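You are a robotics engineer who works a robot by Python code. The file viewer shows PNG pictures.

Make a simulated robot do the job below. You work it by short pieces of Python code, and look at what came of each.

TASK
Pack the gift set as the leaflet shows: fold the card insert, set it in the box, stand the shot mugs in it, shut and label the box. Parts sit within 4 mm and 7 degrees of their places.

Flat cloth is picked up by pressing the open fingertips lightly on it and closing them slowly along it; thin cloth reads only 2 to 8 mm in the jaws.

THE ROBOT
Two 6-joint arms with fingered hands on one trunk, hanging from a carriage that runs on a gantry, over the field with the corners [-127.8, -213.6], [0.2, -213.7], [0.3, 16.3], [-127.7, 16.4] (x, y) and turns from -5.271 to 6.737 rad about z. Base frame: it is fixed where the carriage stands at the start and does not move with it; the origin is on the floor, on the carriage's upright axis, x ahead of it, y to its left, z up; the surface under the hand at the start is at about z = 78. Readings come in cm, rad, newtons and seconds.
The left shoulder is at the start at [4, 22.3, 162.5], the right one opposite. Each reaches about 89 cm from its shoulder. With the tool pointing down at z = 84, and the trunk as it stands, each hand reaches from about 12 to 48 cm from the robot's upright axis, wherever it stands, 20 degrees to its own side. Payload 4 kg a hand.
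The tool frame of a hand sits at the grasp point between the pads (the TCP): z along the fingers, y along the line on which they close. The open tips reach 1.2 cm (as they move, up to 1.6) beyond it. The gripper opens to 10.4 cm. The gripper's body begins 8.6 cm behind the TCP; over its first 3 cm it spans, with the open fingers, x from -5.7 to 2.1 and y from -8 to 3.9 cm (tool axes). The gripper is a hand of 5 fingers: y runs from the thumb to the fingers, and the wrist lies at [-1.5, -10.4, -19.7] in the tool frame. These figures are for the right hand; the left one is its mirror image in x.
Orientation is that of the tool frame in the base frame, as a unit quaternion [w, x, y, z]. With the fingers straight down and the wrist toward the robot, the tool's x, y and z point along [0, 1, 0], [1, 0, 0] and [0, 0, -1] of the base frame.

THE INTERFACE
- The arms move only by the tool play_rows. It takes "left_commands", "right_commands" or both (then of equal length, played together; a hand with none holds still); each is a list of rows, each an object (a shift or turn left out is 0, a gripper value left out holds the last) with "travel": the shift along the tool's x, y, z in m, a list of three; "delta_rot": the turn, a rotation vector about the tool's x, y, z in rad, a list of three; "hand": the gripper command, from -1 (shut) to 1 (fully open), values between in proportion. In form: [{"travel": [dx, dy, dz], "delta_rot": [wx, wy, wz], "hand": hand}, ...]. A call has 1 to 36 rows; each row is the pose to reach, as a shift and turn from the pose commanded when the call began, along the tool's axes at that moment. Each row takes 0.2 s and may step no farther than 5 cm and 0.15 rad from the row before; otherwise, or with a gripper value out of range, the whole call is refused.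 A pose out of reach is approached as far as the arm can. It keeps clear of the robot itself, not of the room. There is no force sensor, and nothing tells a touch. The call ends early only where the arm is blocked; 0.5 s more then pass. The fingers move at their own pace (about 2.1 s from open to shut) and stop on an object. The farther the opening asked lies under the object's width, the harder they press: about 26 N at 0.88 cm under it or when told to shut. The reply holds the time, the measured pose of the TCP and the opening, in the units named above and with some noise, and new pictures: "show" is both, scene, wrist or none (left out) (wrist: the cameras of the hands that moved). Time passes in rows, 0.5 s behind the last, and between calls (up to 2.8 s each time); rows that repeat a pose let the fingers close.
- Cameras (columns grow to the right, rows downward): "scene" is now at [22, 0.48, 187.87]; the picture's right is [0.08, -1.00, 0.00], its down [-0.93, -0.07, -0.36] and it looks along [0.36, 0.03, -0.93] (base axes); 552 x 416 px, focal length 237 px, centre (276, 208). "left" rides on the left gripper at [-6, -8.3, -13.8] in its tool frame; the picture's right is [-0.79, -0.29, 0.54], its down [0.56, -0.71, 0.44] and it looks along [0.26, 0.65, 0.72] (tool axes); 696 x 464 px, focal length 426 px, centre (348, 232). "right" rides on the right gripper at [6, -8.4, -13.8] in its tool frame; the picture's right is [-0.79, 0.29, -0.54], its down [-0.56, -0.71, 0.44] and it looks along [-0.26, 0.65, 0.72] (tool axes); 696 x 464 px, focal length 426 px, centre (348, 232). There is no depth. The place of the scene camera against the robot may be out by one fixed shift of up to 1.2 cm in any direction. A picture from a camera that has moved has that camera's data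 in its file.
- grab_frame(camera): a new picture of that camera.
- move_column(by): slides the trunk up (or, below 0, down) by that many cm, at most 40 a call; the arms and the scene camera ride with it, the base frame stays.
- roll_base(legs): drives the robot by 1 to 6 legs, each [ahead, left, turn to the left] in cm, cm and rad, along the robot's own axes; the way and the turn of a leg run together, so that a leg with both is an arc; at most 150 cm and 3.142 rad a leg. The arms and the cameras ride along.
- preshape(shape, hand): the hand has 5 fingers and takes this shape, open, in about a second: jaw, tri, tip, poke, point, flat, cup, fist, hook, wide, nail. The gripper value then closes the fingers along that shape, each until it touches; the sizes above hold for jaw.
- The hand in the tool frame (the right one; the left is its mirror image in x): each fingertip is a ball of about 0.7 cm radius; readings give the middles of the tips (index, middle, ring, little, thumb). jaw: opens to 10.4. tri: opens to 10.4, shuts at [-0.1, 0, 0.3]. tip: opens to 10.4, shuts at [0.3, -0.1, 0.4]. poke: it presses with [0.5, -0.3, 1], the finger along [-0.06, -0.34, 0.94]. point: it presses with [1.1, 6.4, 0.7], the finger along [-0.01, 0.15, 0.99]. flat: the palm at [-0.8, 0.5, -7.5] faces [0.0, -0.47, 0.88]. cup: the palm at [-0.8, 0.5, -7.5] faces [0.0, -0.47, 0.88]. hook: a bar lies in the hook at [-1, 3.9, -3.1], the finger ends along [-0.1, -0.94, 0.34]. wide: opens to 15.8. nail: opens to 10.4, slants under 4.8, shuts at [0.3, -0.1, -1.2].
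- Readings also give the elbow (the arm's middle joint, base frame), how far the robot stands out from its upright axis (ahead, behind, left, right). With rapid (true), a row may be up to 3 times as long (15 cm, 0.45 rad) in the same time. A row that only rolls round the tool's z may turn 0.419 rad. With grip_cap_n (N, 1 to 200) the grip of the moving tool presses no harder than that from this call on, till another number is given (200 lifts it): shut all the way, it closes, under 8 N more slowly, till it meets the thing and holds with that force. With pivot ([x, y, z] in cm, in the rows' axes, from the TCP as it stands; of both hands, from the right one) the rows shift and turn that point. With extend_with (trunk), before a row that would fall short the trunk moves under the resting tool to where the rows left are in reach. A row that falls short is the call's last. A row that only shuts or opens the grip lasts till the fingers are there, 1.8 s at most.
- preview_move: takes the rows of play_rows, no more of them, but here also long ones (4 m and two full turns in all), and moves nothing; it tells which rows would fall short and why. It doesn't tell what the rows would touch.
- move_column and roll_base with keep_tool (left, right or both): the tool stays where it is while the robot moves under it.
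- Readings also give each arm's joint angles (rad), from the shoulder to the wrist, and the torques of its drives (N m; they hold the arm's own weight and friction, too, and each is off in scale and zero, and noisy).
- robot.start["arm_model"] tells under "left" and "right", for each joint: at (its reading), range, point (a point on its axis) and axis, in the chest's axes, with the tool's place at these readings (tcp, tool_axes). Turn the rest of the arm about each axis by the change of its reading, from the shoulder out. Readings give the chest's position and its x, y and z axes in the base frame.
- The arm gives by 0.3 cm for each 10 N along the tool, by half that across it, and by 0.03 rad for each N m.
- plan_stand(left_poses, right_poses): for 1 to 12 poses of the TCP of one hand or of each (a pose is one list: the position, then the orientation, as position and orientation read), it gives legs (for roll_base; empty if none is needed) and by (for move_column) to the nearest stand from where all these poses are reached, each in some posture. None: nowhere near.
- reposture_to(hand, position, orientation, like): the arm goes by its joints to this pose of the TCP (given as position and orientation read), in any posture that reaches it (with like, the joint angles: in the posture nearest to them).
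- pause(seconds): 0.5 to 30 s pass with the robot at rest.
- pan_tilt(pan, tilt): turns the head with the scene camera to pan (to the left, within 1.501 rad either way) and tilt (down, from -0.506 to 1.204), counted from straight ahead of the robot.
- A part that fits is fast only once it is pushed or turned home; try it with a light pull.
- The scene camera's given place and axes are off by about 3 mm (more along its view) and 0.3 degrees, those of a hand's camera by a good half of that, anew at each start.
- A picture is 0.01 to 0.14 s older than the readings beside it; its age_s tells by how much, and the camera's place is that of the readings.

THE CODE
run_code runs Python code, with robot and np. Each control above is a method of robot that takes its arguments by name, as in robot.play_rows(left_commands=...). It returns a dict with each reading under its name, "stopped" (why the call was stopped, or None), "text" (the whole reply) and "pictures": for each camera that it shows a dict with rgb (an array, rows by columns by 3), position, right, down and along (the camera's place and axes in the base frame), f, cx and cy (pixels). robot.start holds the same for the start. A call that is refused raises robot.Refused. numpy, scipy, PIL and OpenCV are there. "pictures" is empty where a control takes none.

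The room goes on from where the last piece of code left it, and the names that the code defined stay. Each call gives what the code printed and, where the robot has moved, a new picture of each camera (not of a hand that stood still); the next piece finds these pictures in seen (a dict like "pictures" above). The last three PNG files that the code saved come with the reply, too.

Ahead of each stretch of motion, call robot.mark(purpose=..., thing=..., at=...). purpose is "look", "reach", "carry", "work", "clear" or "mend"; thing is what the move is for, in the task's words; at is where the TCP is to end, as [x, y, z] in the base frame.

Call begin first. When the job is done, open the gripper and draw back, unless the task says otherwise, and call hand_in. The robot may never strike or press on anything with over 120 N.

Request:
begin()

```text
The code runs in /workdir/runs/start0.
time: 0.0
left_position: [46.1, 34.42, 105.34]
left_orientation: [0.0, 0.707, 0.707, 0.0]
left_finger_gap: 10.37
left_shape: jaw
left_fingertips: [[-1.13, 5.76, 0.38], [0.97, 5.89, 0.43], [3.08, 5.93, 0.0], [5.51, 5.5, -1.85], [-0.06, -5.84, 0.24]]
left_joint angles: [-0.066, 0.208, 0.0, 1.614, 0.201, -0.901, 0.01]
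left_joint torques: [7.59, 3.92, 0.24, 8.1, -0.92, 0.69, -0.02]
left_elbow: [4.9, 29.36, 128.62]
right_position: [61.32, -11.0, 97.57]
right_orientation: [0.001, 0.707, 0.707, 0.0]
right_finger_gap: 10.36
right_shape: jaw
right_fingertips: [[1.07, 5.8, 0.25], [-0.95, 6.03, 0.47], [-3.17, 5.93, -0.05], [-5.53, 5.45, -1.77], [0.0, -5.85, 0.19]]
right_joint angles: [0.812, -0.058, 0.0, 0.04, 2.861, 0.213, -2.859]
right_joint torques: [19.94, 0.13, -0.5, 3.96, 0.7, -0.82, 0.15]
right_elbow: [30.99, -20.6, 141.25]
trunk travel left (down, up): [-79.8, 0.2]
robot x, y, heading: [0.26, 0.0, -0.004]
stands out: [68.9, 9.4, 40.7, 28.2]
chest position: [0.1, 0.02, 162.45]
chest axes: [[1.0, 0.0, 0.0], [0.0, 1.0, 0.0], [0.0, 0.0, 1.0]]
head pan, tilt: [0.08, 1.201]
at 0 s; pictures: scene, right, left
```

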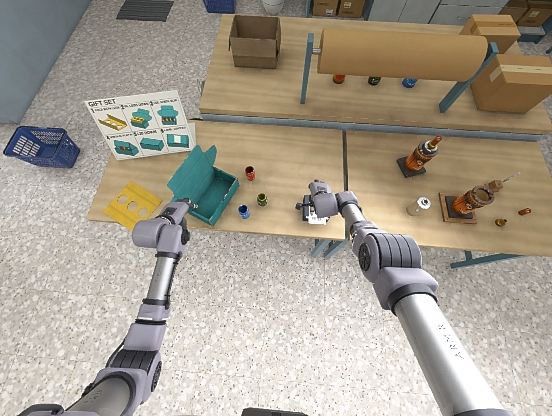

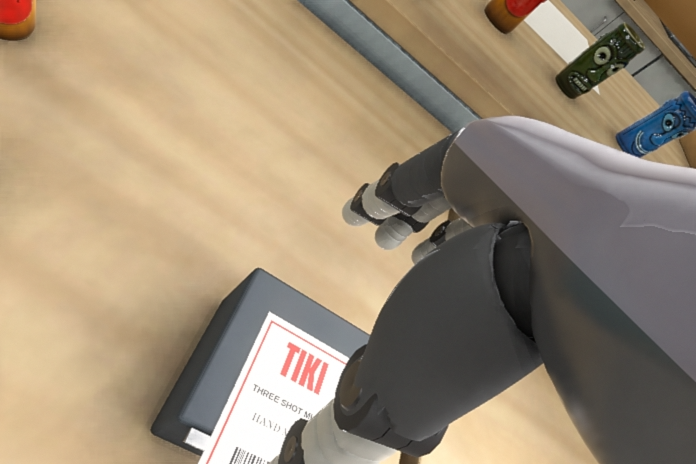

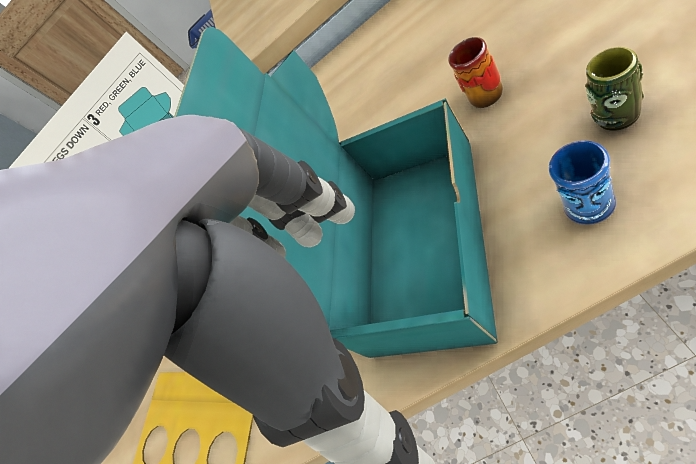

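```python
from PIL import Image
import cv2, json
st=robot.start
print(st.keys())
print({k:(v if k not in('pictures','text') else None) for k,v in st.items()})
p=st['pictures']['scene']
print({k:v for k,v in p.items() if k!='rgb'})
def crop(p,box,s,name):
    im=Image.fromarray(p['rgb'] if isinstance(p,dict) else p).crop(box)
    im=im.resize((int(im.width*s),int(im.height*s)),Image.LANCZOS); im.save(name)
crop(p,(70,80,210,170),8,'a.png')
crop(p,(80,130,350,250),5,'b.png')
```

```text
dict_keys(['stopped', 'text', 'time', 'left_position', 'left_orientation', 'left_finger_gap', 'left_shape', 'left_fingertips', 'left_joint angles', 'left_joint torques', 'left_elbow', 'right_position', 'right_orientation', 'right_finger_gap', 'right_shape', 'right_fingertips', 'right_joint angles', 'right_joint torques', 'right_elbow', 'trunk travel left (down, up)', 'robot x, y, heading', 'stands out', 'chest position', 'chest axes', 'head pan, tilt', 'pictures', 'arm_model'])
{'stopped': None, 'text': None, 'time': 0.0, 'left_position': [46.1, 34.42, 105.34], 'left_orientation': [0.0, 0.707, 0.707, 0.0], 'left_finger_gap': 10.37, 'left_shape': 'jaw', 'left_fingertips': [[-1.13, 5.76, 0.38], [0.97, 5.89, 0.43], [3.08, 5.93, 0.0], [5.51, 5.5, -1.85], [-0.06, -5.84, 0.24]], 'left_joint angles': [-0.066, 0.208, 0.0, 1.614, 0.201, -0.901, 0.01], 'left_joint torques': [7.59, 3.92, 0.24, 8.1, -0.92, 0.69, -0.02], 'left_elbow': [4.9, 29.36, 128.62], 'right_position': [61.32, -11.0, 97.57], 'right_orientation': [0.001, 0.707, 0.707, 0.0], 'right_finger_gap': 10.36, 'right_shape': 'jaw', 'right_fingertips': [[1.07, 5.8, 0.25], [-0.95, 6.03, 0.47], [-3.17, 5.93, -0.05], [-5.53, 5.45, -1.77], [0.0, -5.85, 0.19]], 'right_joint angles': [0.812, -0.058, 0.0, 0.04, 2.861, 0.213, -2.859], 'right_joint torques':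 [19.94, 0.13, -0.5, 3.96, 0.7, -0.82, 0.15], 'right_elbow': [30.99, -20.6, 141.25], 'trunk travel left (down, up)': [-79.8, 0.2], 'robot x, y, heading': [0.26, 0.0, -0.004], 'stands out': [68.9, 9.4, 40.7, 28.2], 'chest position': [0.1, 0.02, 162.45], 'chest axes': [[1.0, 0.0, 0.0], [0.0, 1.0, 0.0], [0.0, 0.0, 1.0]], 'head pan, tilt': [0.08, 1.201], 'pictures': None, 'arm_model': {'left': {'at': [-0.06667, 0.207, 0.0, 1.61356, 0.19984, -0.90024, 0.01117], 'range': [[-1.15192, 2.96706], [-0.40143, 2.56563], [0.0, 0.0], [0.03491, 2.51327], [-2.86234, 2.86234], [-2.00713, 2.00713], [-3.00197, 3.00197]], 'point': [[4.0, 15.24, 0.0], [4.0, 22.3, 0.0], [3.33, 24.42, -10.08], [4.78, 29.37, -33.8], [14.59, 29.91, -37.01], [35.64, 35.98, -37.49], [38.95, 35.98, -41.88]], 'axis': [[0.0, -1.0, 0.0], [0.9978, 0.0, -0.0666], [0.0, 0.0, 0.0], [-0.0137, -0.9787, -0.205], [-0.9997, 0.0088, 0.0248], [-0.009, -0.9999, -0.0067], [-0.6019, 0.0001, 0.7986]], 'slides': [False, False, False, False, False, False, False], 'tcp': [46.09, 34.48, -57.21], 'tool_axes': [[0.0, 1.0, -0.0001], [1.0, 0.0, 0.0001], [0.0001, -0.0001, -1.0]]}, 'right': {'at': [0.81175, -0.05812, 0.0, 0.03997, 2.8599, 0.21363, -2.8585], 'range': [[-1.15192, 2.96706], [-0.40143, 2.56563], [0.0, 0.0], [0.03491, 2.51327], [-2.86234, 2.86234], [-2.00713, 2.00713], [-3.00197, 3.00197]], 'point': [[4.0, -15.23, 0.0], [4.0, -22.3, 0.0], [11.48, -21.7, -7.09], [31.01, -20.3, -21.44], [36.44, -19.72, -30.22], [50.82, -12.5, -45.1], [54.13, -12.51, -49.49]], 'axis': [[0.0, -1.0, 0.0], [-0.6882, 0.0, -0.7255], [0.0, 0.0, 0.0], [0.0421, -0.9983, -0.04], [0.7512, 0.058, -0.6575], [-0.2236, 0.9596, -0.1708], [0.6025, -0.0016, -0.7981]], 'slides': [False, False, False, False, False, False, False], 'tcp': [61.28, -11.04, -64.82], 'tool_axes':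 [[-0.0007, 1.0, -0.0026], [1.0, 0.0007, 0.0009], [0.0009, -0.0026, -1.0]]}}}
{'position': array([ 22.  ,   0.48, 187.87]), 'right': array([ 0.0797, -0.9968,  0.    ]), 'down': array([-0.9291, -0.0743, -0.3624]), 'along': array([ 0.3612,  0.0289, -0.932 ]), 'f': 236.8, 'cx': 276.0, 'cy': 208.0, 'age_s': 0.045}
at 0 s; pictures: a.png, b.png
```

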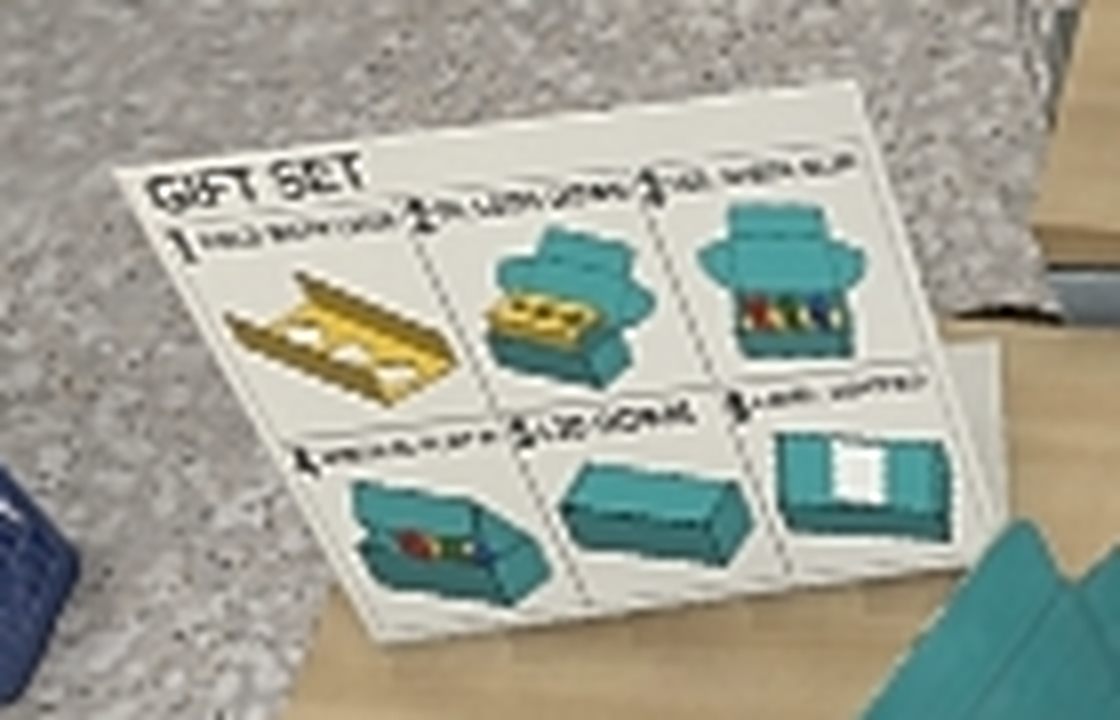

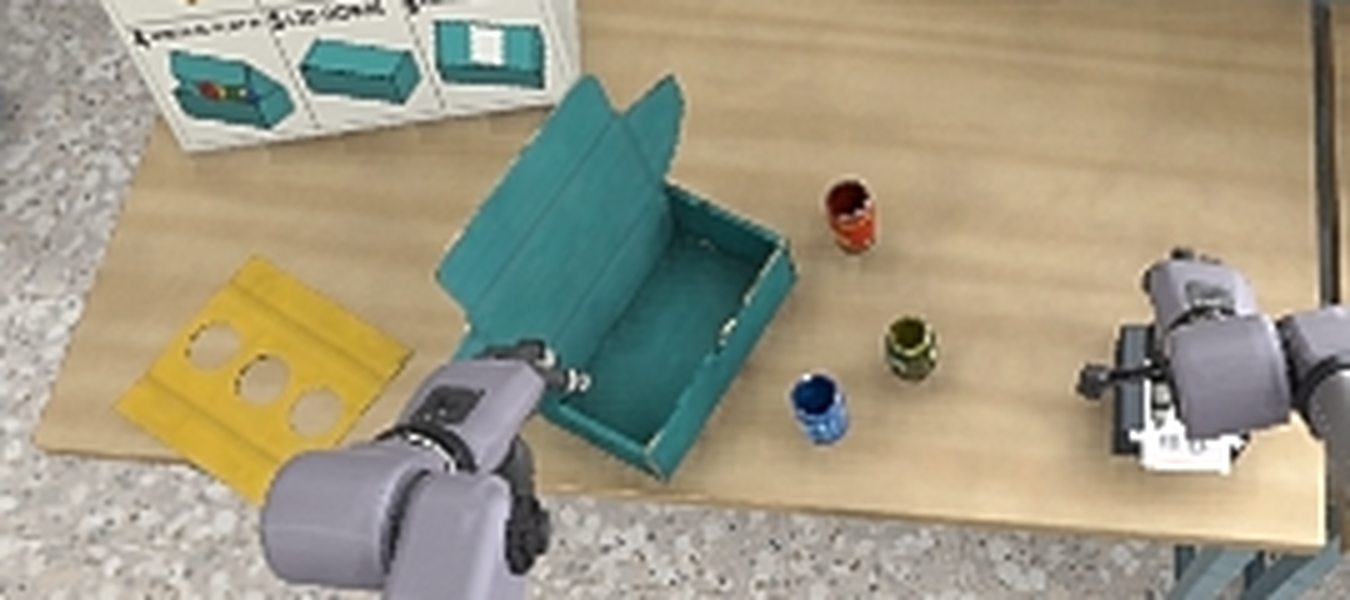

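```python
def ray(p,u,v):
    d=np.array(p['along'])+np.array(p['right'])*(u-p['cx'])/p['f']+np.array(p['down'])*(v-p['cy'])/p['f']
    return d/np.linalg.norm(d)
def unp(p,u,v,z):
    d=ray(p,u,v); o=np.array(p['position'],float); return o+d*(z-o[2])/d[2]
def proj(p,X):
    X=np.array(X,float)-np.array(p['position']); 
    zz=X@np.array(p['along'])
    return np.stack([p['cx']+p['f']*(X@np.array(p['right']))/zz, p['cy']+p['f']*(X@np.array(p['down']))/zz],-1)
def tri(obs):
    A=np.zeros((3,3));b=np.zeros(3)
    for p,u,v in obs:
        d=ray(p,u,v);M=np.eye(3)-np.outer(d,d);A+=M;b+=M@np.array(p['position'])
    X=np.linalg.solve(A,b)
    return X,[np.round(proj(p,X)-[u,v],1) for p,u,v in obs]
def avg(cam,n=6):
    fr=[robot.grab_frame(camera=cam) for i in range(n)]
    ps=[f['pictures'][cam] for f in fr]
    p=dict(ps[-1]); p['rgb']=np.clip(np.mean([q['rgb'].astype(float) for q in ps],0),0,255).astype(np.uint8)
    for k in ('position','right','down','along'): p[k]=np.mean([q[k] for q in ps],0)
    return p
np.set_printoptions(precision=2,suppress=True,linewidth=160)
S0=avg('scene',6); L0=avg('left',3); R0=avg('right',3)
print(robot.grab_frame(camera='scene')['time'])
for k,(u,v) in dict(cardA=(80+255/5,130+255/5),cardB=(80+412/5,130+352/5),cardD=(80+115/5,130+408/5),h1=(80+213/5,130+346/5),h2=(80+263/5,130+378/5),h3=(80+315/5,130+411/5),tableL=(80+35/5,130+447/5),tableR=(80+1325/5,130+545/5),boxFL=(80+667/5,130+480/5),boxFR=(80+797/5,130+272/5),red=(80+855/5,130+240/5),green=(80+912/5,130+368/5),blue=(80+823/5,130+430/5),leafL=(80+187/5,130+152/5),leafR=(80+556/5,130+104/5)).items():
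    print(k,unp(S0,u,v,78))
crop(S0,(70,80,210,170),8,'a.png')
crop(L0,(0,0,696,464),2,'b.png')
crop(R0,(0,0,696,464),2,'c.png')
```

```text
Traceback (most recent call last):
  File "code2", line 25, in <module>
    print(robot.grab_frame(camera='scene')['time'])
          ~~~~~~~~~~~~~~~~~~~~~~~~~~~~~~~~^^^^^^^^
KeyError: 'time'
at 0 s; pictures: none, as the robot has not moved
```

```python
for k,(u,v) in dict(cardA=(80+255/5,130+255/5),cardB=(80+412/5,130+352/5),cardD=(80+115/5,130+408/5),h1=(80+213/5,130+346/5),h2=(80+263/5,130+378/5),h3=(80+315/5,130+411/5),tableL=(80+35/5,130+447/5),tableR=(80+1325/5,130+545/5),boxFL=(80+667/5,130+480/5),boxFR=(80+797/5,130+272/5),red=(80+855/5,130+240/5),green=(80+912/5,130+368/5),blue=(80+823/5,130+430/5),leafL=(80+187/5,130+152/5),leafR=(80+556/5,130+104/5)).items():
    print(k,unp(S0,u,v,78))
crop(S0,(70,80,210,170),8,'a.png')
crop(L0,(0,0,696,464),2,'b.png')
crop(R0,(0,0,696,464),2,'c.png')
```

```text
cardA [73.6  80.38 78.  ]
cardB [64.11 61.3  78.  ]
cardD [55.85 89.08 78.  ]
h1 [63.16 81.51 78.  ]
h2 [60.15 75.43 78.  ]
h3 [57.12 69.26 78.  ]
tableL [51.26 95.48 78.  ]
tableR [ 51.48 -29.95  78.  ]
boxFL [52.86 33.32 78.  ]
boxFR [76.14 23.83 78.  ]
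red [80.34 18.28 78.  ]
green [66.4  10.87 78.  ]
blue [59.15 18.93 78.  ]
leafL [85.25 91.46 78.  ]
leafR [94.48 53.02 78.  ]
at 0 s; pictures: a.png, b.png, c.png
```

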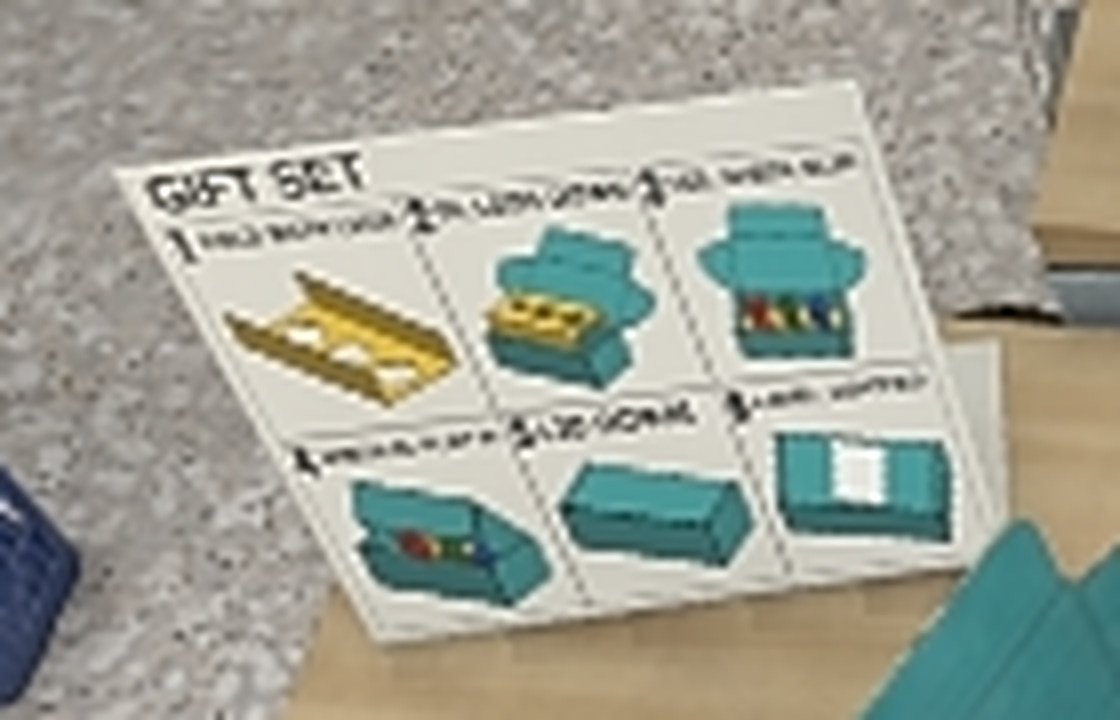

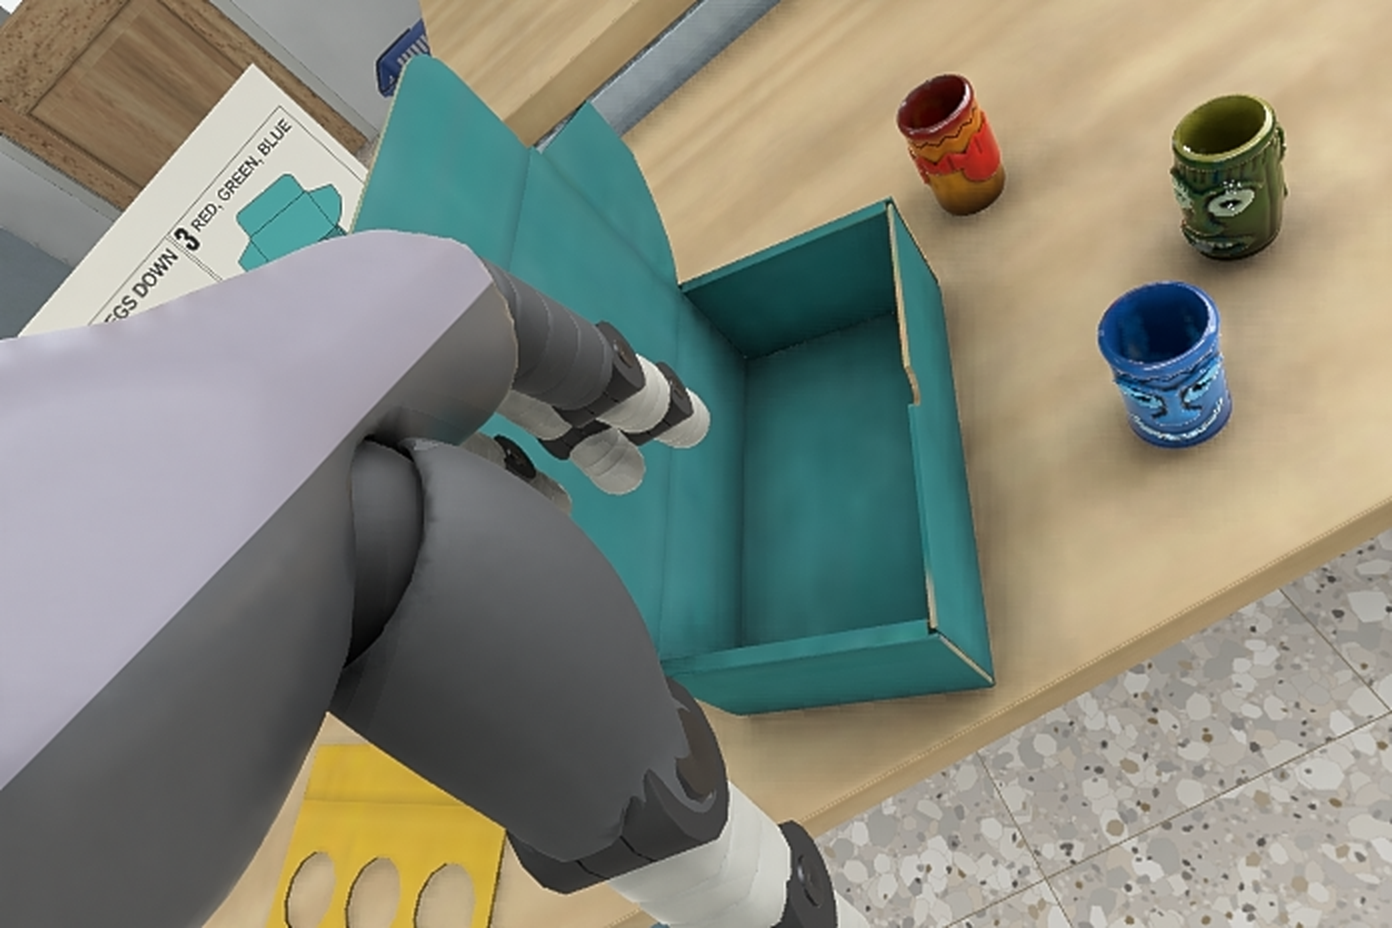

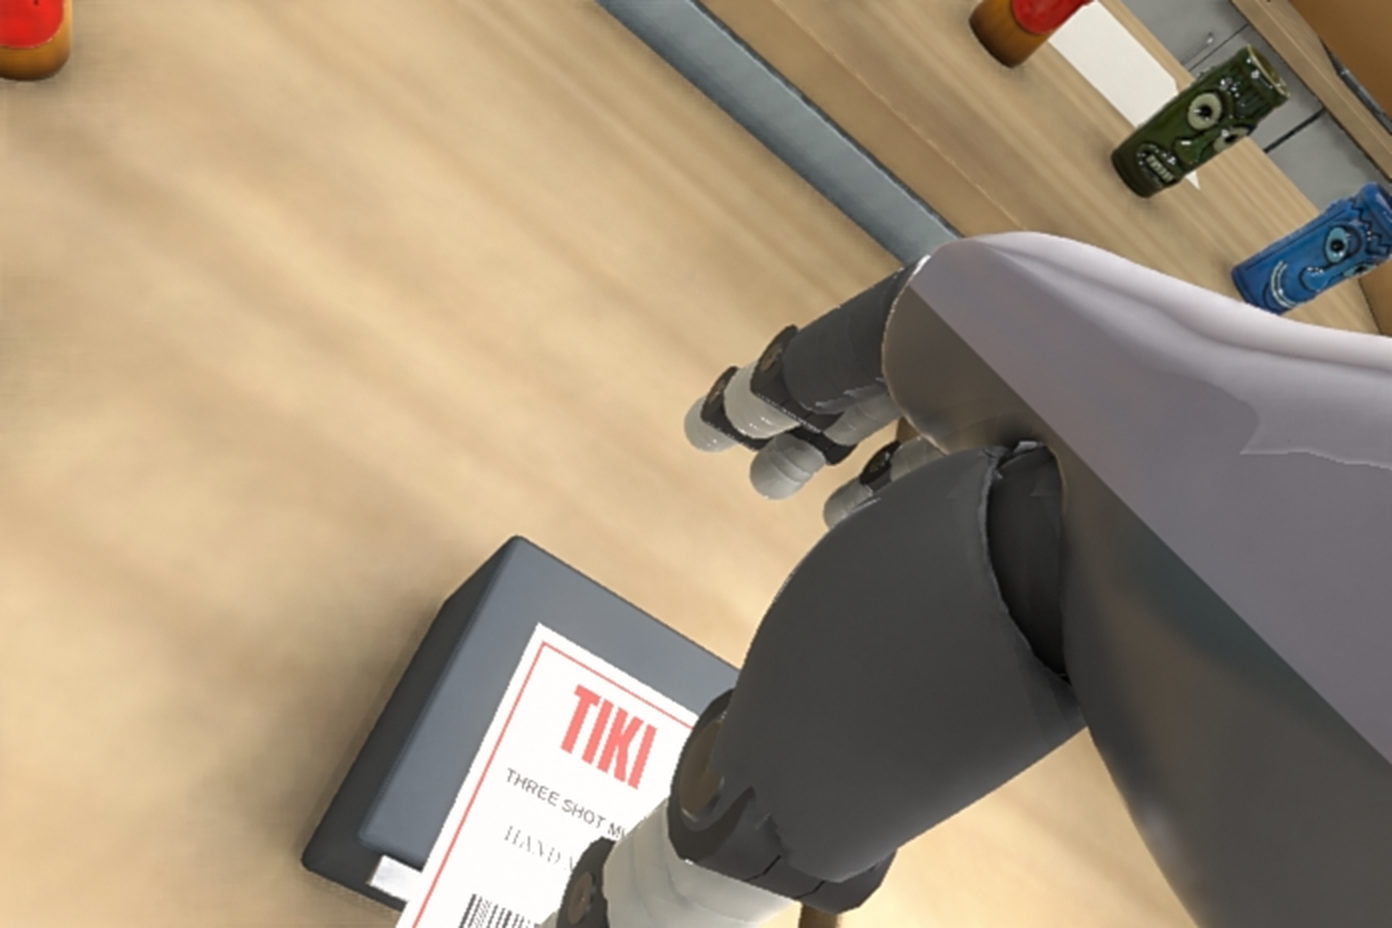

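```python
import time, os
print(os.cpu_count())
from scipy.spatial.transform import Rotation as Rot, Slerp
from scipy.optimize import least_squares
AM=st['arm_model']
def rodr(a,t):
    a=np.asarray(a,float);K=np.array([[0,-a[2],a[1]],[a[2],0,-a[0]],[-a[1],a[0],0]])
    return np.eye(3)+np.sin(t)*K+(1-np.cos(t))*K@K
JI=[0,1,3,4,5,6]
MOD={}
for h in('left','right'):
    m=AM[h]
    MOD[h]=dict(at=np.array(m['at'])[JI],rng=np.array(m['range'])[JI],pt=np.array(m['point'])[JI],ax=np.array([np.array(m['axis'][i])/np.linalg.norm(m['axis'][i]) for i in JI]),tcp=np.array(m['tcp']),R=Rot.from_matrix(np.array(m['tool_axes']).T).as_matrix())
def fk(h,q,full=False):
    m=MOD[h];R=np.eye(3);t=np.zeros(3);pts=[];axs=[]
    for i in range(6):
        pts.append(R@m['pt'][i]+t);axs.append(R@m['ax'][i])
        Ri=rodr(m['ax'][i],q[i]-m['at'][i]);ti=m['pt'][i]-Ri@m['pt'][i]
        t=R@ti+t;R=R@Ri
    p=R@m['tcp']+t;Rt=R@m['R']
    return (p,Rt,np.array(pts),np.array(axs)) if full else (p,Rt)
def ik(h,p,R,q0,it=60):
    q=np.array(q0,float);rng=MOD[h]['rng']
    for k in range(it):
        pp,RR,pts,axs=fk(h,q,True)
        e=np.r_[p-pp,20*Rot.from_matrix(R@RR.T).as_rotvec()]
        if np.linalg.norm(e)<0.01:break
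        J=np.vstack([np.cross(axs,pp-pts).T,20*axs.T])
        dq=J.T@np.linalg.solve(J@J.T+0.5*np.eye(6),e)
        s=np.abs(dq).max()
        if s>0.4:dq*=0.4/s
        q=np.clip(q+dq,rng[:,0],rng[:,1])
    return q,np.linalg.norm(e)
def Rz(a): return rodr([0,0,1],a)
def toChest(stand,p,R):
    x,y,hd,z=stand; Q=Rz(hd); return Q.T@(np.array(p)-[x,y,z]),Q.T@R
def ikall(h,stand,p,R,n=14,seed=0):
    pc,Rc=toChest(stand,p,R);rng=MOD[h]['rng'];rs=np.random.RandomState(seed);sol=[]
    for i in range(n):
        q0=rng[:,0]+(rng[:,1]-rng[:,0])*rs.rand(6); q0[0]=rs.uniform(-.3,1.3);q0[1]=rs.uniform(0,.8);q0[2]=rs.uniform(.3,1.8)
        q,e=ik(h,pc,Rc,q0)
        if e<0.05 and not any(np.abs(q-s).max()<0.05 for s in sol):sol.append(q)
    return sol
for h in('left','right'):
    print(h,fk(h,np.zeros(6),True))
```

```text
2
left (array([  0.48,  27.06, -87.33]), array([[-0. ,  0.8, -0.6],
       [ 1. , -0. , -0. ],
       [-0. , -0.6, -0.8]]), array([[  4.  ,  15.24,   0.  ],
       [  4.  ,  22.3 ,   0.  ],
       [  7.03,  22.3 , -34.41],
       [  4.  ,  22.3 , -44.29],
       [  4.  ,  28.56, -65.29],
       [  4.  ,  28.56, -70.79]]), array([[ 0., -1.,  0.],
       [ 1.,  0.,  0.],
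       [-0., -1.,  0.],
       [-0.,  0.,  1.],
       [-0., -1.,  0.],
       [-0.,  0.,  1.]]))
right (array([  0.48, -27.05, -87.34]), array([[-0. ,  0.8, -0.6],
       [ 1. , -0. , -0. ],
       [-0. , -0.6, -0.8]]), array([[  4.  , -15.23,   0.  ],
       [  4.  , -22.3 ,   0.  ],
       [  7.03, -22.3 , -34.41],
       [  4.  , -22.3 , -44.3 ],
       [  4.01, -28.56, -65.3 ],
       [  4.01, -28.56, -70.8 ]]), array([[ 0., -1.,  0.],
       [-1.,  0., -0.],
       [-0., -1.,  0.],
       [ 0., -0., -1.],
       [ 0., -1.,  0.],
       [-0., -0., -1.]]))
at 0 s; pictures: none, as the robot has not moved
```

```python
from PIL import ImageDraw
def zoom(p,box,s,name,pts=None,lines=None,grid=True,step=None):
    im=Image.fromarray(p['rgb']).crop(box)
    im=im.resize((int(im.width*s),int(im.height*s)),Image.BICUBIC)
    d=ImageDraw.Draw(im)
    if grid:
        step=step or (10 if s>=6 else 20 if s>=3 else 50)
        for u in range((box[0]//step+1)*step,box[2],step):
            x=(u-box[0])*s; d.line([(x,0),(x,8)],fill=(255,0,0)); d.text((x+2,8),str(u),fill=(255,0,0))
            for v in range((box[1]//step+1)*step,box[3],step):
                y=(v-box[1])*s; d.line([(x-2,y),(x+2,y)],fill=(255,0,255)); d.line([(x,y-2),(x,y+2)],fill=(255,0,255))
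        for v in range((box[1]//step+1)*step,box[3],step):
            y=(v-box[1])*s; d.line([(0,y),(8,y)],fill=(255,0,0)); d.text((10,y-5),str(v),fill=(255,0,0))
    f=lambda X:tuple((proj(p,X)-box[:2])*s)
    if pts is not None:
        for X in pts:
            x,y=f(X); d.ellipse([x-3,y-3,x+3,y+3],outline=(255,0,0))
    if lines is not None:
        for L in lines:
            L=[X for X in L if (np.array(X)-p['position'])@p['along']>1]
            if len(L)>1:d.line([f(X) for X in L],fill=(255,0,0),width=1)
    im.save(name)
zoom(S0,(95,135,275,240),8,'a.png')
zoom(L0,(300,80,520,380),4,'b.png')
zoom(L0,(100,350,300,464),6,'c.png')
```

```text
at 0 s; pictures: a.png, b.png, c.png
```

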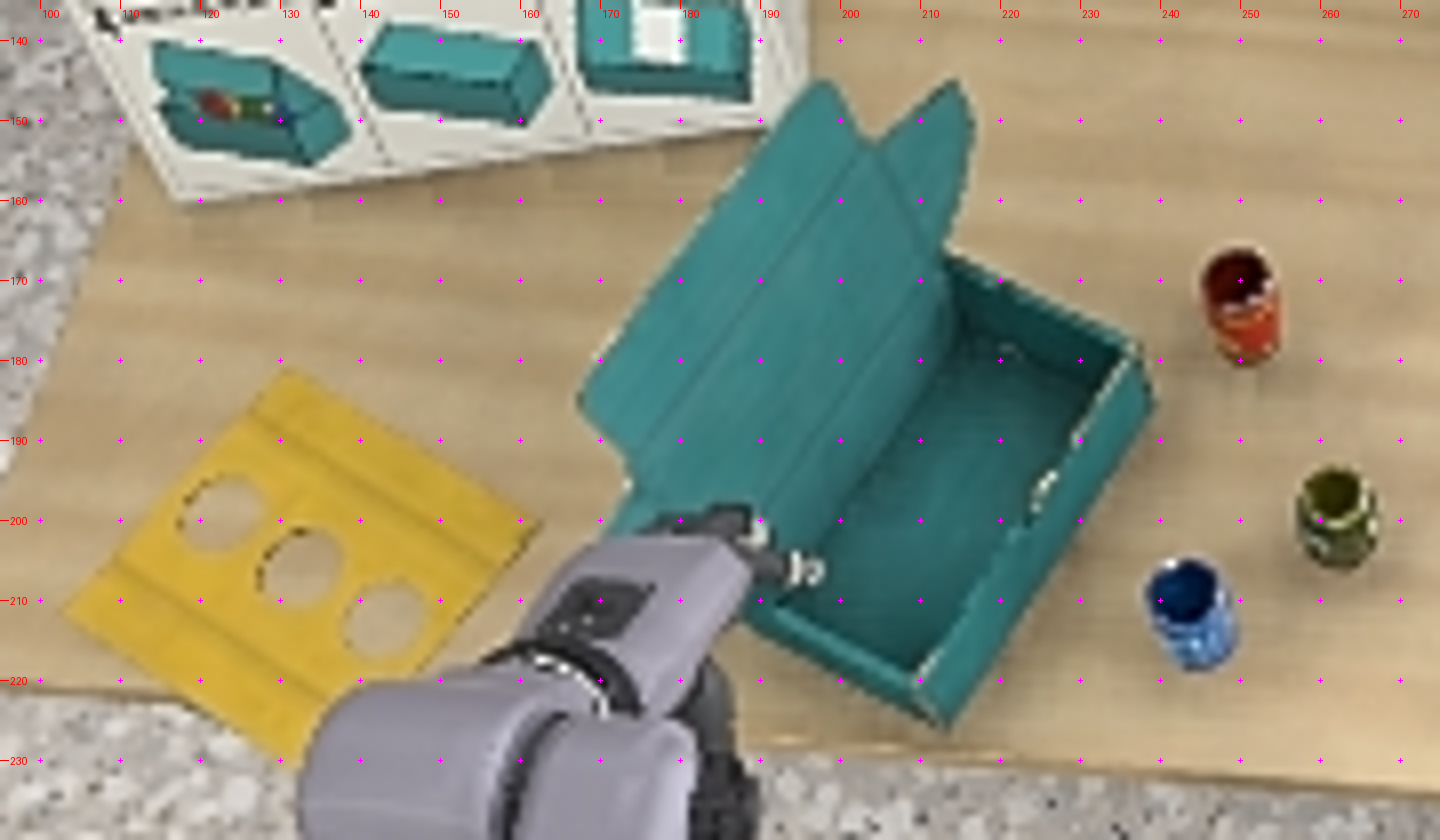

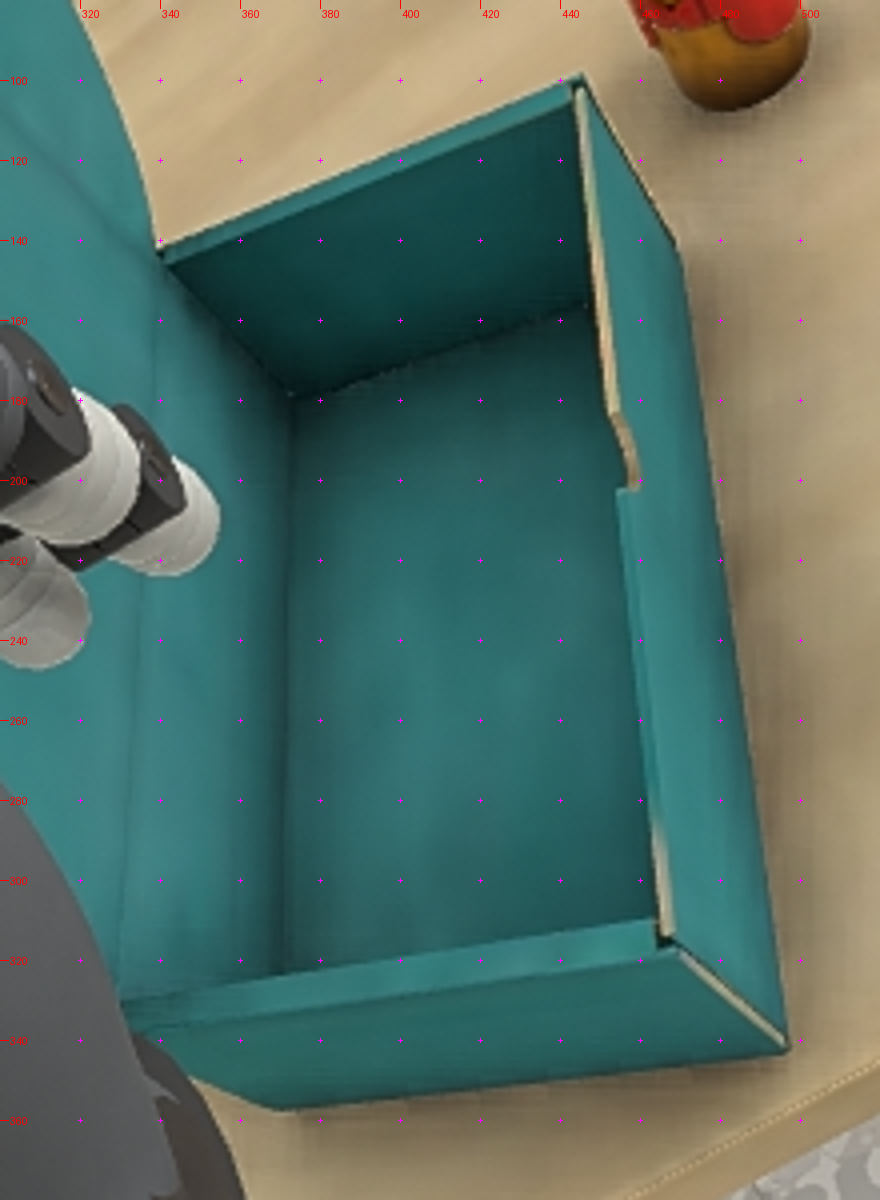

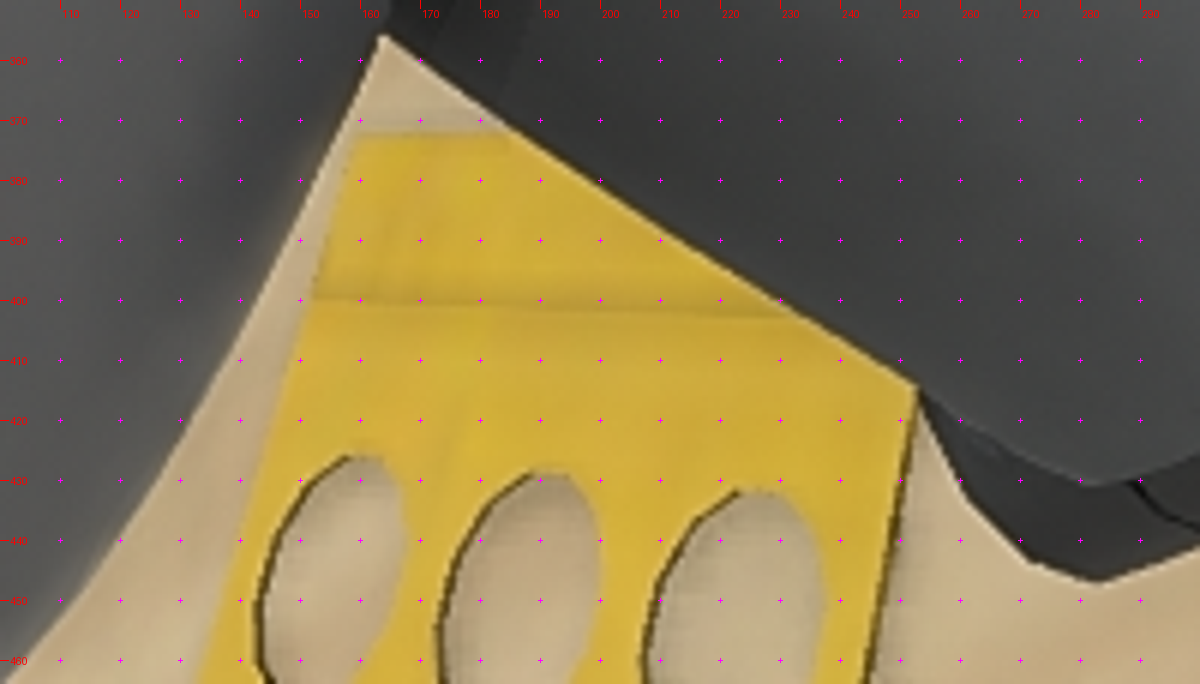

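```python
P=dict(
 FLb=((213.2,226.3),(497.3,342.5)),FLt=((209.5,220.8),(469.3,317)),FRt=((237.3,177.8),(445.5,98.5)),FRb=((239.5,185),(470,142)),
 BRt=((213,165.5),(339,142)),lidFR=((204.3,153.5),(268,76)),wingR=((214.3,144.8),(295,50)),flapR=((198,144.8),(211,27)),
 h1=((122.7,199.3),(155,447)),red=((249.6,169.5),(467.5,52.5)),green=((261.5,196.8),(611.5,63.5)),blue=((243,208.6),(579.5,161)))
for k,(a,b) in P.items(): print(k,*tri([(S0,*a),(L0,*b)]))
for k,uv in dict(FLb=(497.3,342.5),FRb=(470,142),BLb=(370,357.5),BRin=(372.5,178.5),A=(159.3,372.5),cr=(152,399.5),cr2=(232,403),e=(252,416),e2=(244.5,463),h1t=(160,426),h2t=(191.5,428.5),h3t=(226,431.5)).items(): print(k,unp(L0,*uv,78.0),unp(L0,*uv,78.2))
for k,uv in dict(A=(131,180.6),B=(162.5,200.3),D=(102.8,211.5),c1=(126,186.5),c2=(157.5,207),c3=(108.5,205),h1=(122.7,199.3),h2=(132.5,205.8),h3=(142.7,212.3)).items(): print(k,unp(S0,*uv,78.2))
```

```text
FLb [53.   33.76 76.57] [array([0.1, 0.2]), array([-1. , -0.8])]
FLt [53.62 33.88 83.43] [array([0.1, 0.1]), array([-0.8, -0.4])]
FRt [75.97 23.79 85.49] [array([-0.1, -0.1]), array([0.5, 0. ])]
FRb [76.22 23.89 77.08] [array([0.1, 0.1]), array([-0.4, -0. ])]
BRt [82.09 37.03 85.13] [array([-0.2, -0.1]), array([ 0.9, -0.2])]
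lidFR [79.65 37.08 99.14] [array([-0.5, -0.1]), array([ 1.9, -0.7])]
wingR [86.64 34.34 96.1 ] [array([0., 0.]), array([-0.2,  0.1])]
flapR [ 78.93  37.52 106.34] [array([-0.6, -0.1]), array([ 2.3, -1. ])]
h1 [62.73 81.19 78.44] [array([-0.3,  0.4]), array([ 0.4, -1.9])]
red [81.65 18.46 84.31] [array([0.1, 0.1]), array([-0.6, -0. ])]
green [67.01 10.96 84.81] [array([0.1, 0.2]), array([-1. , -0.3])]
blue [60.25 18.9  84.73] [array([0.2, 0.4]), array([-2.5, -1. ])]
FLb [52.39 33.54 78.  ] [52.32 33.52 78.2 ]
FRb [75.34 23.96 78.  ] [75.16 23.98 78.2 ]
BLb [57.71 46.42 78.  ] [57.62 46.33 78.2 ]
BRin [80.36 36.92 78.  ] [80.15 36.88 78.2 ]
A [73.62 80.92 78.  ] [73.45 80.67 78.2 ]
cr [70.03 82.56 78.  ] [69.87 82.3  78.2 ]
cr2 [62.15 66.95 78.  ] [62.03 66.76 78.2 ]
e [59.1  63.99 78.  ] [59.   63.82 78.2 ]
e2 [54.46 66.1  78.  ] [54.38 65.92 78.2 ]
h1t [65.25 80.79 78.  ] [65.11 80.53 78.2 ]
h2t [62.16 74.52 78.  ] [62.04 74.3  78.2 ]
h3t [59.15 68.47 78.  ] [59.04 68.27 78.2 ]
A [73.74 80.31 78.2 ]
B [64.1  61.15 78.2 ]
D [55.83 89.03 78.2 ]
c1 [70.19 81.85 78.2 ]
c2 [60.33 62.72 78.2 ]
c3 [59.44 87.39 78.2 ]
h1 [63.03 81.29 78.2 ]
h2 [59.97 75.31 78.2 ]
h3 [56.99 69.26 78.2 ]
at 0 s; pictures: none, as the robot has not moved
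```

```python
Z=np.array([0,0,1.]);X_=np.array([1.,0,0]);Y_=np.array([0,1.,0])
def nrm(v): v=np.array(v,float);return v/np.linalg.norm(v)
def Rzy(z,y):
    z=nrm(z);y=np.array(y,float);y=nrm(y-z*(y@z));return np.column_stack([np.cross(y,z),y,z])
def margin(h,q):
    r=MOD[h]['rng'];m=np.minimum(q-r[:,0],r[:,1]-q); return min(m.min(),abs(q[4])+0.1)
def track(h,stand,poses,q0):
    qs=[];q=q0
    for p,R in poses:
        pc,Rc=toChest(stand,p,R);q2,e=ik(h,pc,Rc,q)
        if e>0.05 or np.abs(q2-q).max()>1.0:return None
        q=q2;qs.append(q)
    return np.array(qs)
Cc=np.array([46.2,69.9,78.1]);u=nrm([.449,.893,0]);w=np.cross(u,Z)
def foldposes(psi,a=4,b=1.8,angs=np.radians(np.arange(0,136,15))):
    P0=Cc+a*u+b*w;R0=Rzy(w*np.cos(psi)+u*np.sin(psi),Z);H=Cc+3.9*w
    return [(H+rodr(u,t)@(P0-H),rodr(u,t)@R0) for t in angs]
res=[]
t0=time.time()
for psi in (0,0.45):
  ps=foldposes(psi)
  for hd in (-0.3,0,0.3,0.6):
    for z in (100,110,120,130):
        stand=(0.2,16,hd,z)
        for s in ikall('left',stand,*ps[0],n=6):
            qs=track('left',stand,ps,s)
            if qs is not None: print(psi,hd,z,round(min(margin('left',q) for q in qs),2),qs[0],qs[-1])
print(time.time()-t0)
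```

```text
5.865550518035889
at 0 s; pictures: none, as the robot has not moved
```

```python
print(w, foldposes(0)[6])
for psi in (0,0.45,0.9):
  ps=foldposes(psi)
  for hd in (-0.6,-0.3,0,0.3):
    for z in (95,105,115):
        stand=(0.2,16,hd,z)
        print(psi,hd,z,[ (round(max([margin('left',s) for s in ikall('left',stand,*ps[i],n=4)]+[-1]),2)) for i in (0,3,6,8,9)])
```

```text
[ 0.89 -0.45  0.  ] (array([51.48, 71.72, 80.2 ]), array([[ 0.45,  0.89,  0.  ],
       [ 0.89, -0.45, -0.  ],
       [-0.  ,  0.  , -1.  ]]))
0 -0.6 95 [-1, -1, -1, -1, -1]
0 -0.6 105 [np.float64(0.1), -1, -1, -1, -1]
0 -0.6 115 [-1, -1, -1, -1, -1]
0 -0.3 95 [-1, -1, -1, np.float64(0.4), np.float64(0.52)]
0 -0.3 105 [np.float64(0.4), -1, -1, -1, np.float64(0.45)]
0 -0.3 115 [-1, -1, -1, np.float64(0.75), np.float64(0.3)]
0 0 95 [np.float64(0.81), -1, np.float64(0.61), -1, -1]
0 0 105 [np.float64(0.44), np.float64(0.85), np.float64(0.63), np.float64(0.13), np.float64(0.02)]
0 0 115 [-1, np.float64(0.89), np.float64(0.79), np.float64(0.32), np.float64(0.28)]
0 0.3 95 [np.float64(0.65), np.float64(0.95), np.float64(0.29), -1, -1]
0 0.3 105 [-1, np.float64(0.97), np.float64(0.45), np.float64(0.33), -1]
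0 0.3 115 [-1, np.float64(0.9), np.float64(0.64), -1, -1]
0.45 -0.6 95 [-1, -1, -1, -1, -1]
0.45 -0.6 105 [-1, -1, -1, -1, -1]
0.45 -0.6 115 [np.float64(0.29), -1, -1, -1, -1]
0.45 -0.3 95 [-1, -1, -1, -1, np.float64(0.16)]
0.45 -0.3 105 [np.float64(0.29), -1, -1, -1, np.float64(0.44)]
0.45 -0.3 115 [np.float64(0.54), -1, -1, -1, np.float64(0.37)]
0.45 0 95 [np.float64(0.71), -1, np.float64(0.51), np.float64(0.05), -1]
0.45 0 105 [np.float64(1.0), -1, np.float64(0.6), np.float64(0.27), np.float64(0.06)]
0.45 0 115 [np.float64(0.56), np.float64(0.41), np.float64(0.73), np.float64(0.36), np.float64(0.28)]
0.45 0.3 95 [np.float64(0.82), np.float64(0.72), np.float64(0.46), np.float64(0.12), np.float64(0.17)]
0.45 0.3 105 [np.float64(0.75), np.float64(0.69), np.float64(0.48), np.float64(0.29), np.float64(0.32)]
0.45 0.3 115 [-1, np.float64(0.74), np.float64(0.7), np.float64(0.47), np.float64(0.4)]
0.9 -0.6 95 [-1, -1, -1, -1, -1]
0.9 -0.6 105 [-1, -1, -1, -1, -1]
0.9 -0.6 115 [np.float64(0.27), -1, -1, -1, -1]
0.9 -0.3 95 [-1, -1, -1, -1, -1]
0.9 -0.3 105 [np.float64(0.31), -1, -1, -1, -1]
0.9 -0.3 115 [np.float64(0.63), -1, -1, -1, np.float64(0.64)]
0.9 0 95 [np.float64(0.56), -1, -1, np.float64(0.37), np.float64(0.08)]
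0.9 0 105 [np.float64(0.87), np.float64(0.48), np.float64(0.55), np.float64(0.4), np.float64(0.28)]
0.9 0 115 [np.float64(0.84), np.float64(0.62), np.float64(0.68), np.float64(0.66), np.float64(0.53)]
0.9 0.3 95 [np.float64(0.47), np.float64(0.58), np.float64(0.56), np.float64(0.34), np.float64(0.32)]
0.9 0.3 105 [np.float64(0.62), np.float64(0.37), np.float64(0.61), np.float64(0.41), np.float64(0.34)]
0.9 0.3 115 [np.float64(0.57), np.float64(0.33), np.float64(0.58), np.float64(0.41), np.float64(0.35)]
at 0 s; pictures: none, as the robot has not moved
```

```python
def bfk(h,Q):
    m=MOD[h];n=len(Q);R=np.tile(np.eye(3),(n,1,1));t=np.zeros((n,3));pts=np.zeros((n,6,3));axs=np.zeros((n,6,3))
    for i in range(6):
        a=m['ax'][i];K=np.array([[0,-a[2],a[1]],[a[2],0,-a[0]],[-a[1],a[0],0]]);th=Q[:,i]-m['at'][i]
        pts[:,i]=R@m['pt'][i]+t;axs[:,i]=R@a
        Ri=np.eye(3)+np.sin(th)[:,None,None]*K+(1-np.cos(th))[:,None,None]*(K@K);ti=m['pt'][i]-Ri@m['pt'][i]
        t=np.einsum('nij,nj->ni',R,ti)+t;R=R@Ri
    return R@m['tcp']+t,R@m['R'],pts,axs
def bik(h,P,RR,Q,it=30,mx=0.5):
    Q=Q.copy();rng=MOD[h]['rng']
    for k in range(it+1):
        p,R,pts,axs=bfk(h,Q)
        e=np.concatenate([P-p,20*Rot.from_matrix(RR@R.transpose(0,2,1)).as_rotvec()],1)
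        en=np.linalg.norm(e,axis=1)
        if k==it or en.max()<0.01:break
        J=np.concatenate([np.cross(axs,p[:,None]-pts),20*axs],2)
        A=J.transpose(0,2,1)@J+(0.02+0.5*np.minimum(en,10))[:,None,None]*np.eye(6)
        dq=(J@np.linalg.solve(A,e[...,None]))[...,0]
        s=np.abs(dq).max(1,keepdims=True);dq*=np.minimum(1,mx/np.maximum(s,1e-9))
        Q=np.clip(Q+dq,rng[:,0],rng[:,1])
    return Q,en
SEEDS=np.array([[a,0.3,b,c,d,e] for a,b in((0.3,1.4),(1.0,0.8)) for c in(-2.2,-0.8,0.8,2.2) for d in(-1,1) for e in(-2,0,2)])
def ikall(h,stand,p,R,n=None):
    pc,Rc=toChest(stand,p,R);Q,e=bik(h,pc,Rc,SEEDS,35);sol=[]
    for q,ee in zip(Q,e):
        if ee<0.05 and not any(np.abs(q-s).max()<0.1 for s in sol):sol.append(q)
    return sol
def interp(poses,dp=2.0,dr=0.1):
    out=[poses[0]]
    for (p0,R0),(p1,R1) in zip(poses[:-1],poses[1:]):
        rv=Rot.from_matrix(R1@R0.T).as_rotvec();n=int(max(1,np.ceil(np.linalg.norm(np.array(p1)-p0)/dp),np.ceil(np.linalg.norm(rv)/dr)))
        for i in range(1,n+1): out.append((np.array(p0)+(np.array(p1)-p0)*i/n,Rot.from_rotvec(rv*i/n).as_matrix()@R0))
    return out
def btrack(h,stands,poses,Q0,jump=0.6):
    # many stands/starts at once; returns Q[t,n,6], ok[n], first failing index
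    stands=np.array(stands,float);Rs=Rot.from_rotvec(np.outer(stands[:,2],Z)).as_matrix();o=stands[:,[0,1,3]]
    Q=np.array(Q0,float);fail=np.full(len(Q),-1);Qs=[]
    for i,(p,R) in enumerate(poses):
        pc=np.einsum('nji,nj->ni',Rs,p-o);Rc=Rs.transpose(0,2,1)@R
        Q2,e=bik(h,pc,Rc,Q,10)
        bad=((e>0.1)|(np.abs(Q2-Q).max(1)>jump))&(fail<0);fail[bad]=i
        Q=Q2;Qs.append(Q)
    return np.array(Qs),fail
def bmargin(h,Qs):
    r=MOD[h]['rng'];return np.minimum(np.minimum(Qs-r[:,0],r[:,1]-Qs).min(-1),np.abs(Qs[...,4])+0.1)
def search(h,stands,poses,top=8,show=True):
    S=[];Q=[]
    for s in stands:
        for q in ikall(h,s,*poses[0]):S.append(s);Q.append(q)
    if not S: 
        if show:print('no start')
        return []
    Qs,fail=btrack(h,S,poses,Q);mg=bmargin(h,Qs).min(0)
    order=sorted(range(len(S)),key=lambda i:(-(fail[i] if fail[i]>=0 else 999),-mg[i]))
    if show:
        for i in order[:top]:print(np.round(S[i],2),'fail',fail[i],'/',len(poses),'m %.2f'%mg[i],Qs[0,i],Qs[fail[i] if fail[i]<0 else max(fail[i]-1,0),i])
    return [(S[i],fail[i],mg[i],Qs[:,i]) for i in order]
t0=time.time()
stands=[(0.2,16,hd,z) for hd in(-0.3,-0.15,0,0.15,0.3,0.45) for z in(100,107,114,121)]
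for psi in(0,0.45,0.9):
    print('psi',psi);r=search('left',stands,foldposes(psi,angs=np.radians(np.arange(0,136,5))),6)
print(time.time()-t0)
```

```text
psi 0
[  0.2  16.    0.3 100. ] fail 25 / 28 m 0.04 [ 0.68  0.62  0.6   2.74 -1.44 -1.88] [ 1.44  0.15  0.37  0.12 -1.73 -0.89]
[  0.2   16.     0.15 100.  ] fail 25 / 28 m 0.00 [ 0.43  0.61  0.68 -0.22  1.42  1.03] [ 1.2   0.55  0.73 -2.82  1.91  2.13]
[  0.2  16.    0.3 100. ] fail 24 / 28 m 0.00 [ 0.74  0.44  0.31 -0.5   1.58  1.02] [ 1.34  0.37  0.5  -2.86  1.75  2.08]
[  0.2   16.    -0.15 107.  ] fail 7 / 28 m 0.03 [0.06 0.78 0.55 0.21 1.63 0.84] [-0.99  1.48  1.35  1.05  1.24  0.4 ]
[  0.2   16.    -0.15 107.  ] fail 7 / 28 m 0.00 [ 0.11  0.96  0.39 -2.85 -1.72 -2.09] [-0.7   1.45  0.99 -2.38 -1.24 -2.3 ]
[  0.2  16.    0.  100. ] fail 7 / 28 m 0.00 [0.1  0.8  0.91 0.13 1.34 0.9 ] [-0.42  1.28  1.38  0.44  0.88  0.81]
psi 0.45
[  0.2   16.     0.45 107.  ] fail -1 / 28 m 0.05 [ 0.58  0.38  0.68  2.82 -1.16 -2.32] [ 1.31 -0.16  0.25 -0.36 -1.39 -1.03]
[  0.2   16.     0.45 100.  ] fail -1 / 28 m 0.03 [ 0.48  0.44  1.07  2.83 -0.88 -2.2 ] [ 1.36 -0.16  0.37 -0.35 -1.55 -1.08]
[  0.2   16.     0.15 100.  ] fail 25 / 28 m 0.00 [0.06 0.61 1.35 0.29 0.82 0.4 ] [ 0.92  0.56  1.29 -2.84  1.86  2.02]
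[  0.2   16.     0.15 107.  ] fail 25 / 28 m 0.00 [0.16 0.5  1.02 0.12 1.05 0.47] [ 0.79  0.56  1.27 -2.83  1.72  2.05]
[  0.2   16.     0.15 114.  ] fail 25 / 28 m 0.00 [ 0.41  0.41  0.42 -0.03  1.43  0.5 ] [ 0.7   0.53  1.2  -2.83  1.56  2.05]
[  0.2  16.    0.3 100. ] fail 23 / 28 m 0.00 [ 0.3   0.39  1.13 -0.13  0.87  0.64] [ 0.96  0.41  1.24 -2.81  1.73  2.01]
psi 0.9
[  0.2  16.    0.3 107. ] fail 22 / 28 m 0.00 [ 0.23  0.21  1.21  0.27  0.77 -0.09] [ 0.56  0.44  1.58 -2.85  1.27  1.94]
[  0.2  16.    0.3 114. ] fail 21 / 28 m 0.00 [ 0.35  0.17  0.78  0.18  1.07 -0.  ] [ 0.43  0.44  1.51 -2.8   1.01  1.96]
[  0.2   16.     0.45 100.  ] fail 20 / 28 m 0.00 [0.35 0.06 1.27 0.01 0.59 0.06] [ 0.71  0.27  1.55 -2.81  1.27  1.88]
[  0.2   16.     0.45 107.  ] fail 20 / 28 m 0.00 [0.39 0.05 0.98 0.   0.84 0.06] [ 0.6   0.26  1.49 -2.81  1.1   1.85]
[  0.2   16.     0.45 114.  ] fail 20 / 28 m 0.00 [ 0.59  0.04  0.38 -0.01  1.24  0.06] [ 0.52  0.24  1.38 -2.8   0.92  1.8 ]
[  0.2   16.    -0.15 121.  ] fail 17 / 28 m 0.00 [ 0.    0.46  0.76  0.74  1.36 -0.12] [-0.6   1.37  1.8   2.75  0.63 -2.19]
5.533622980117798
at 0 s; pictures: none, as the robot has not moved
```

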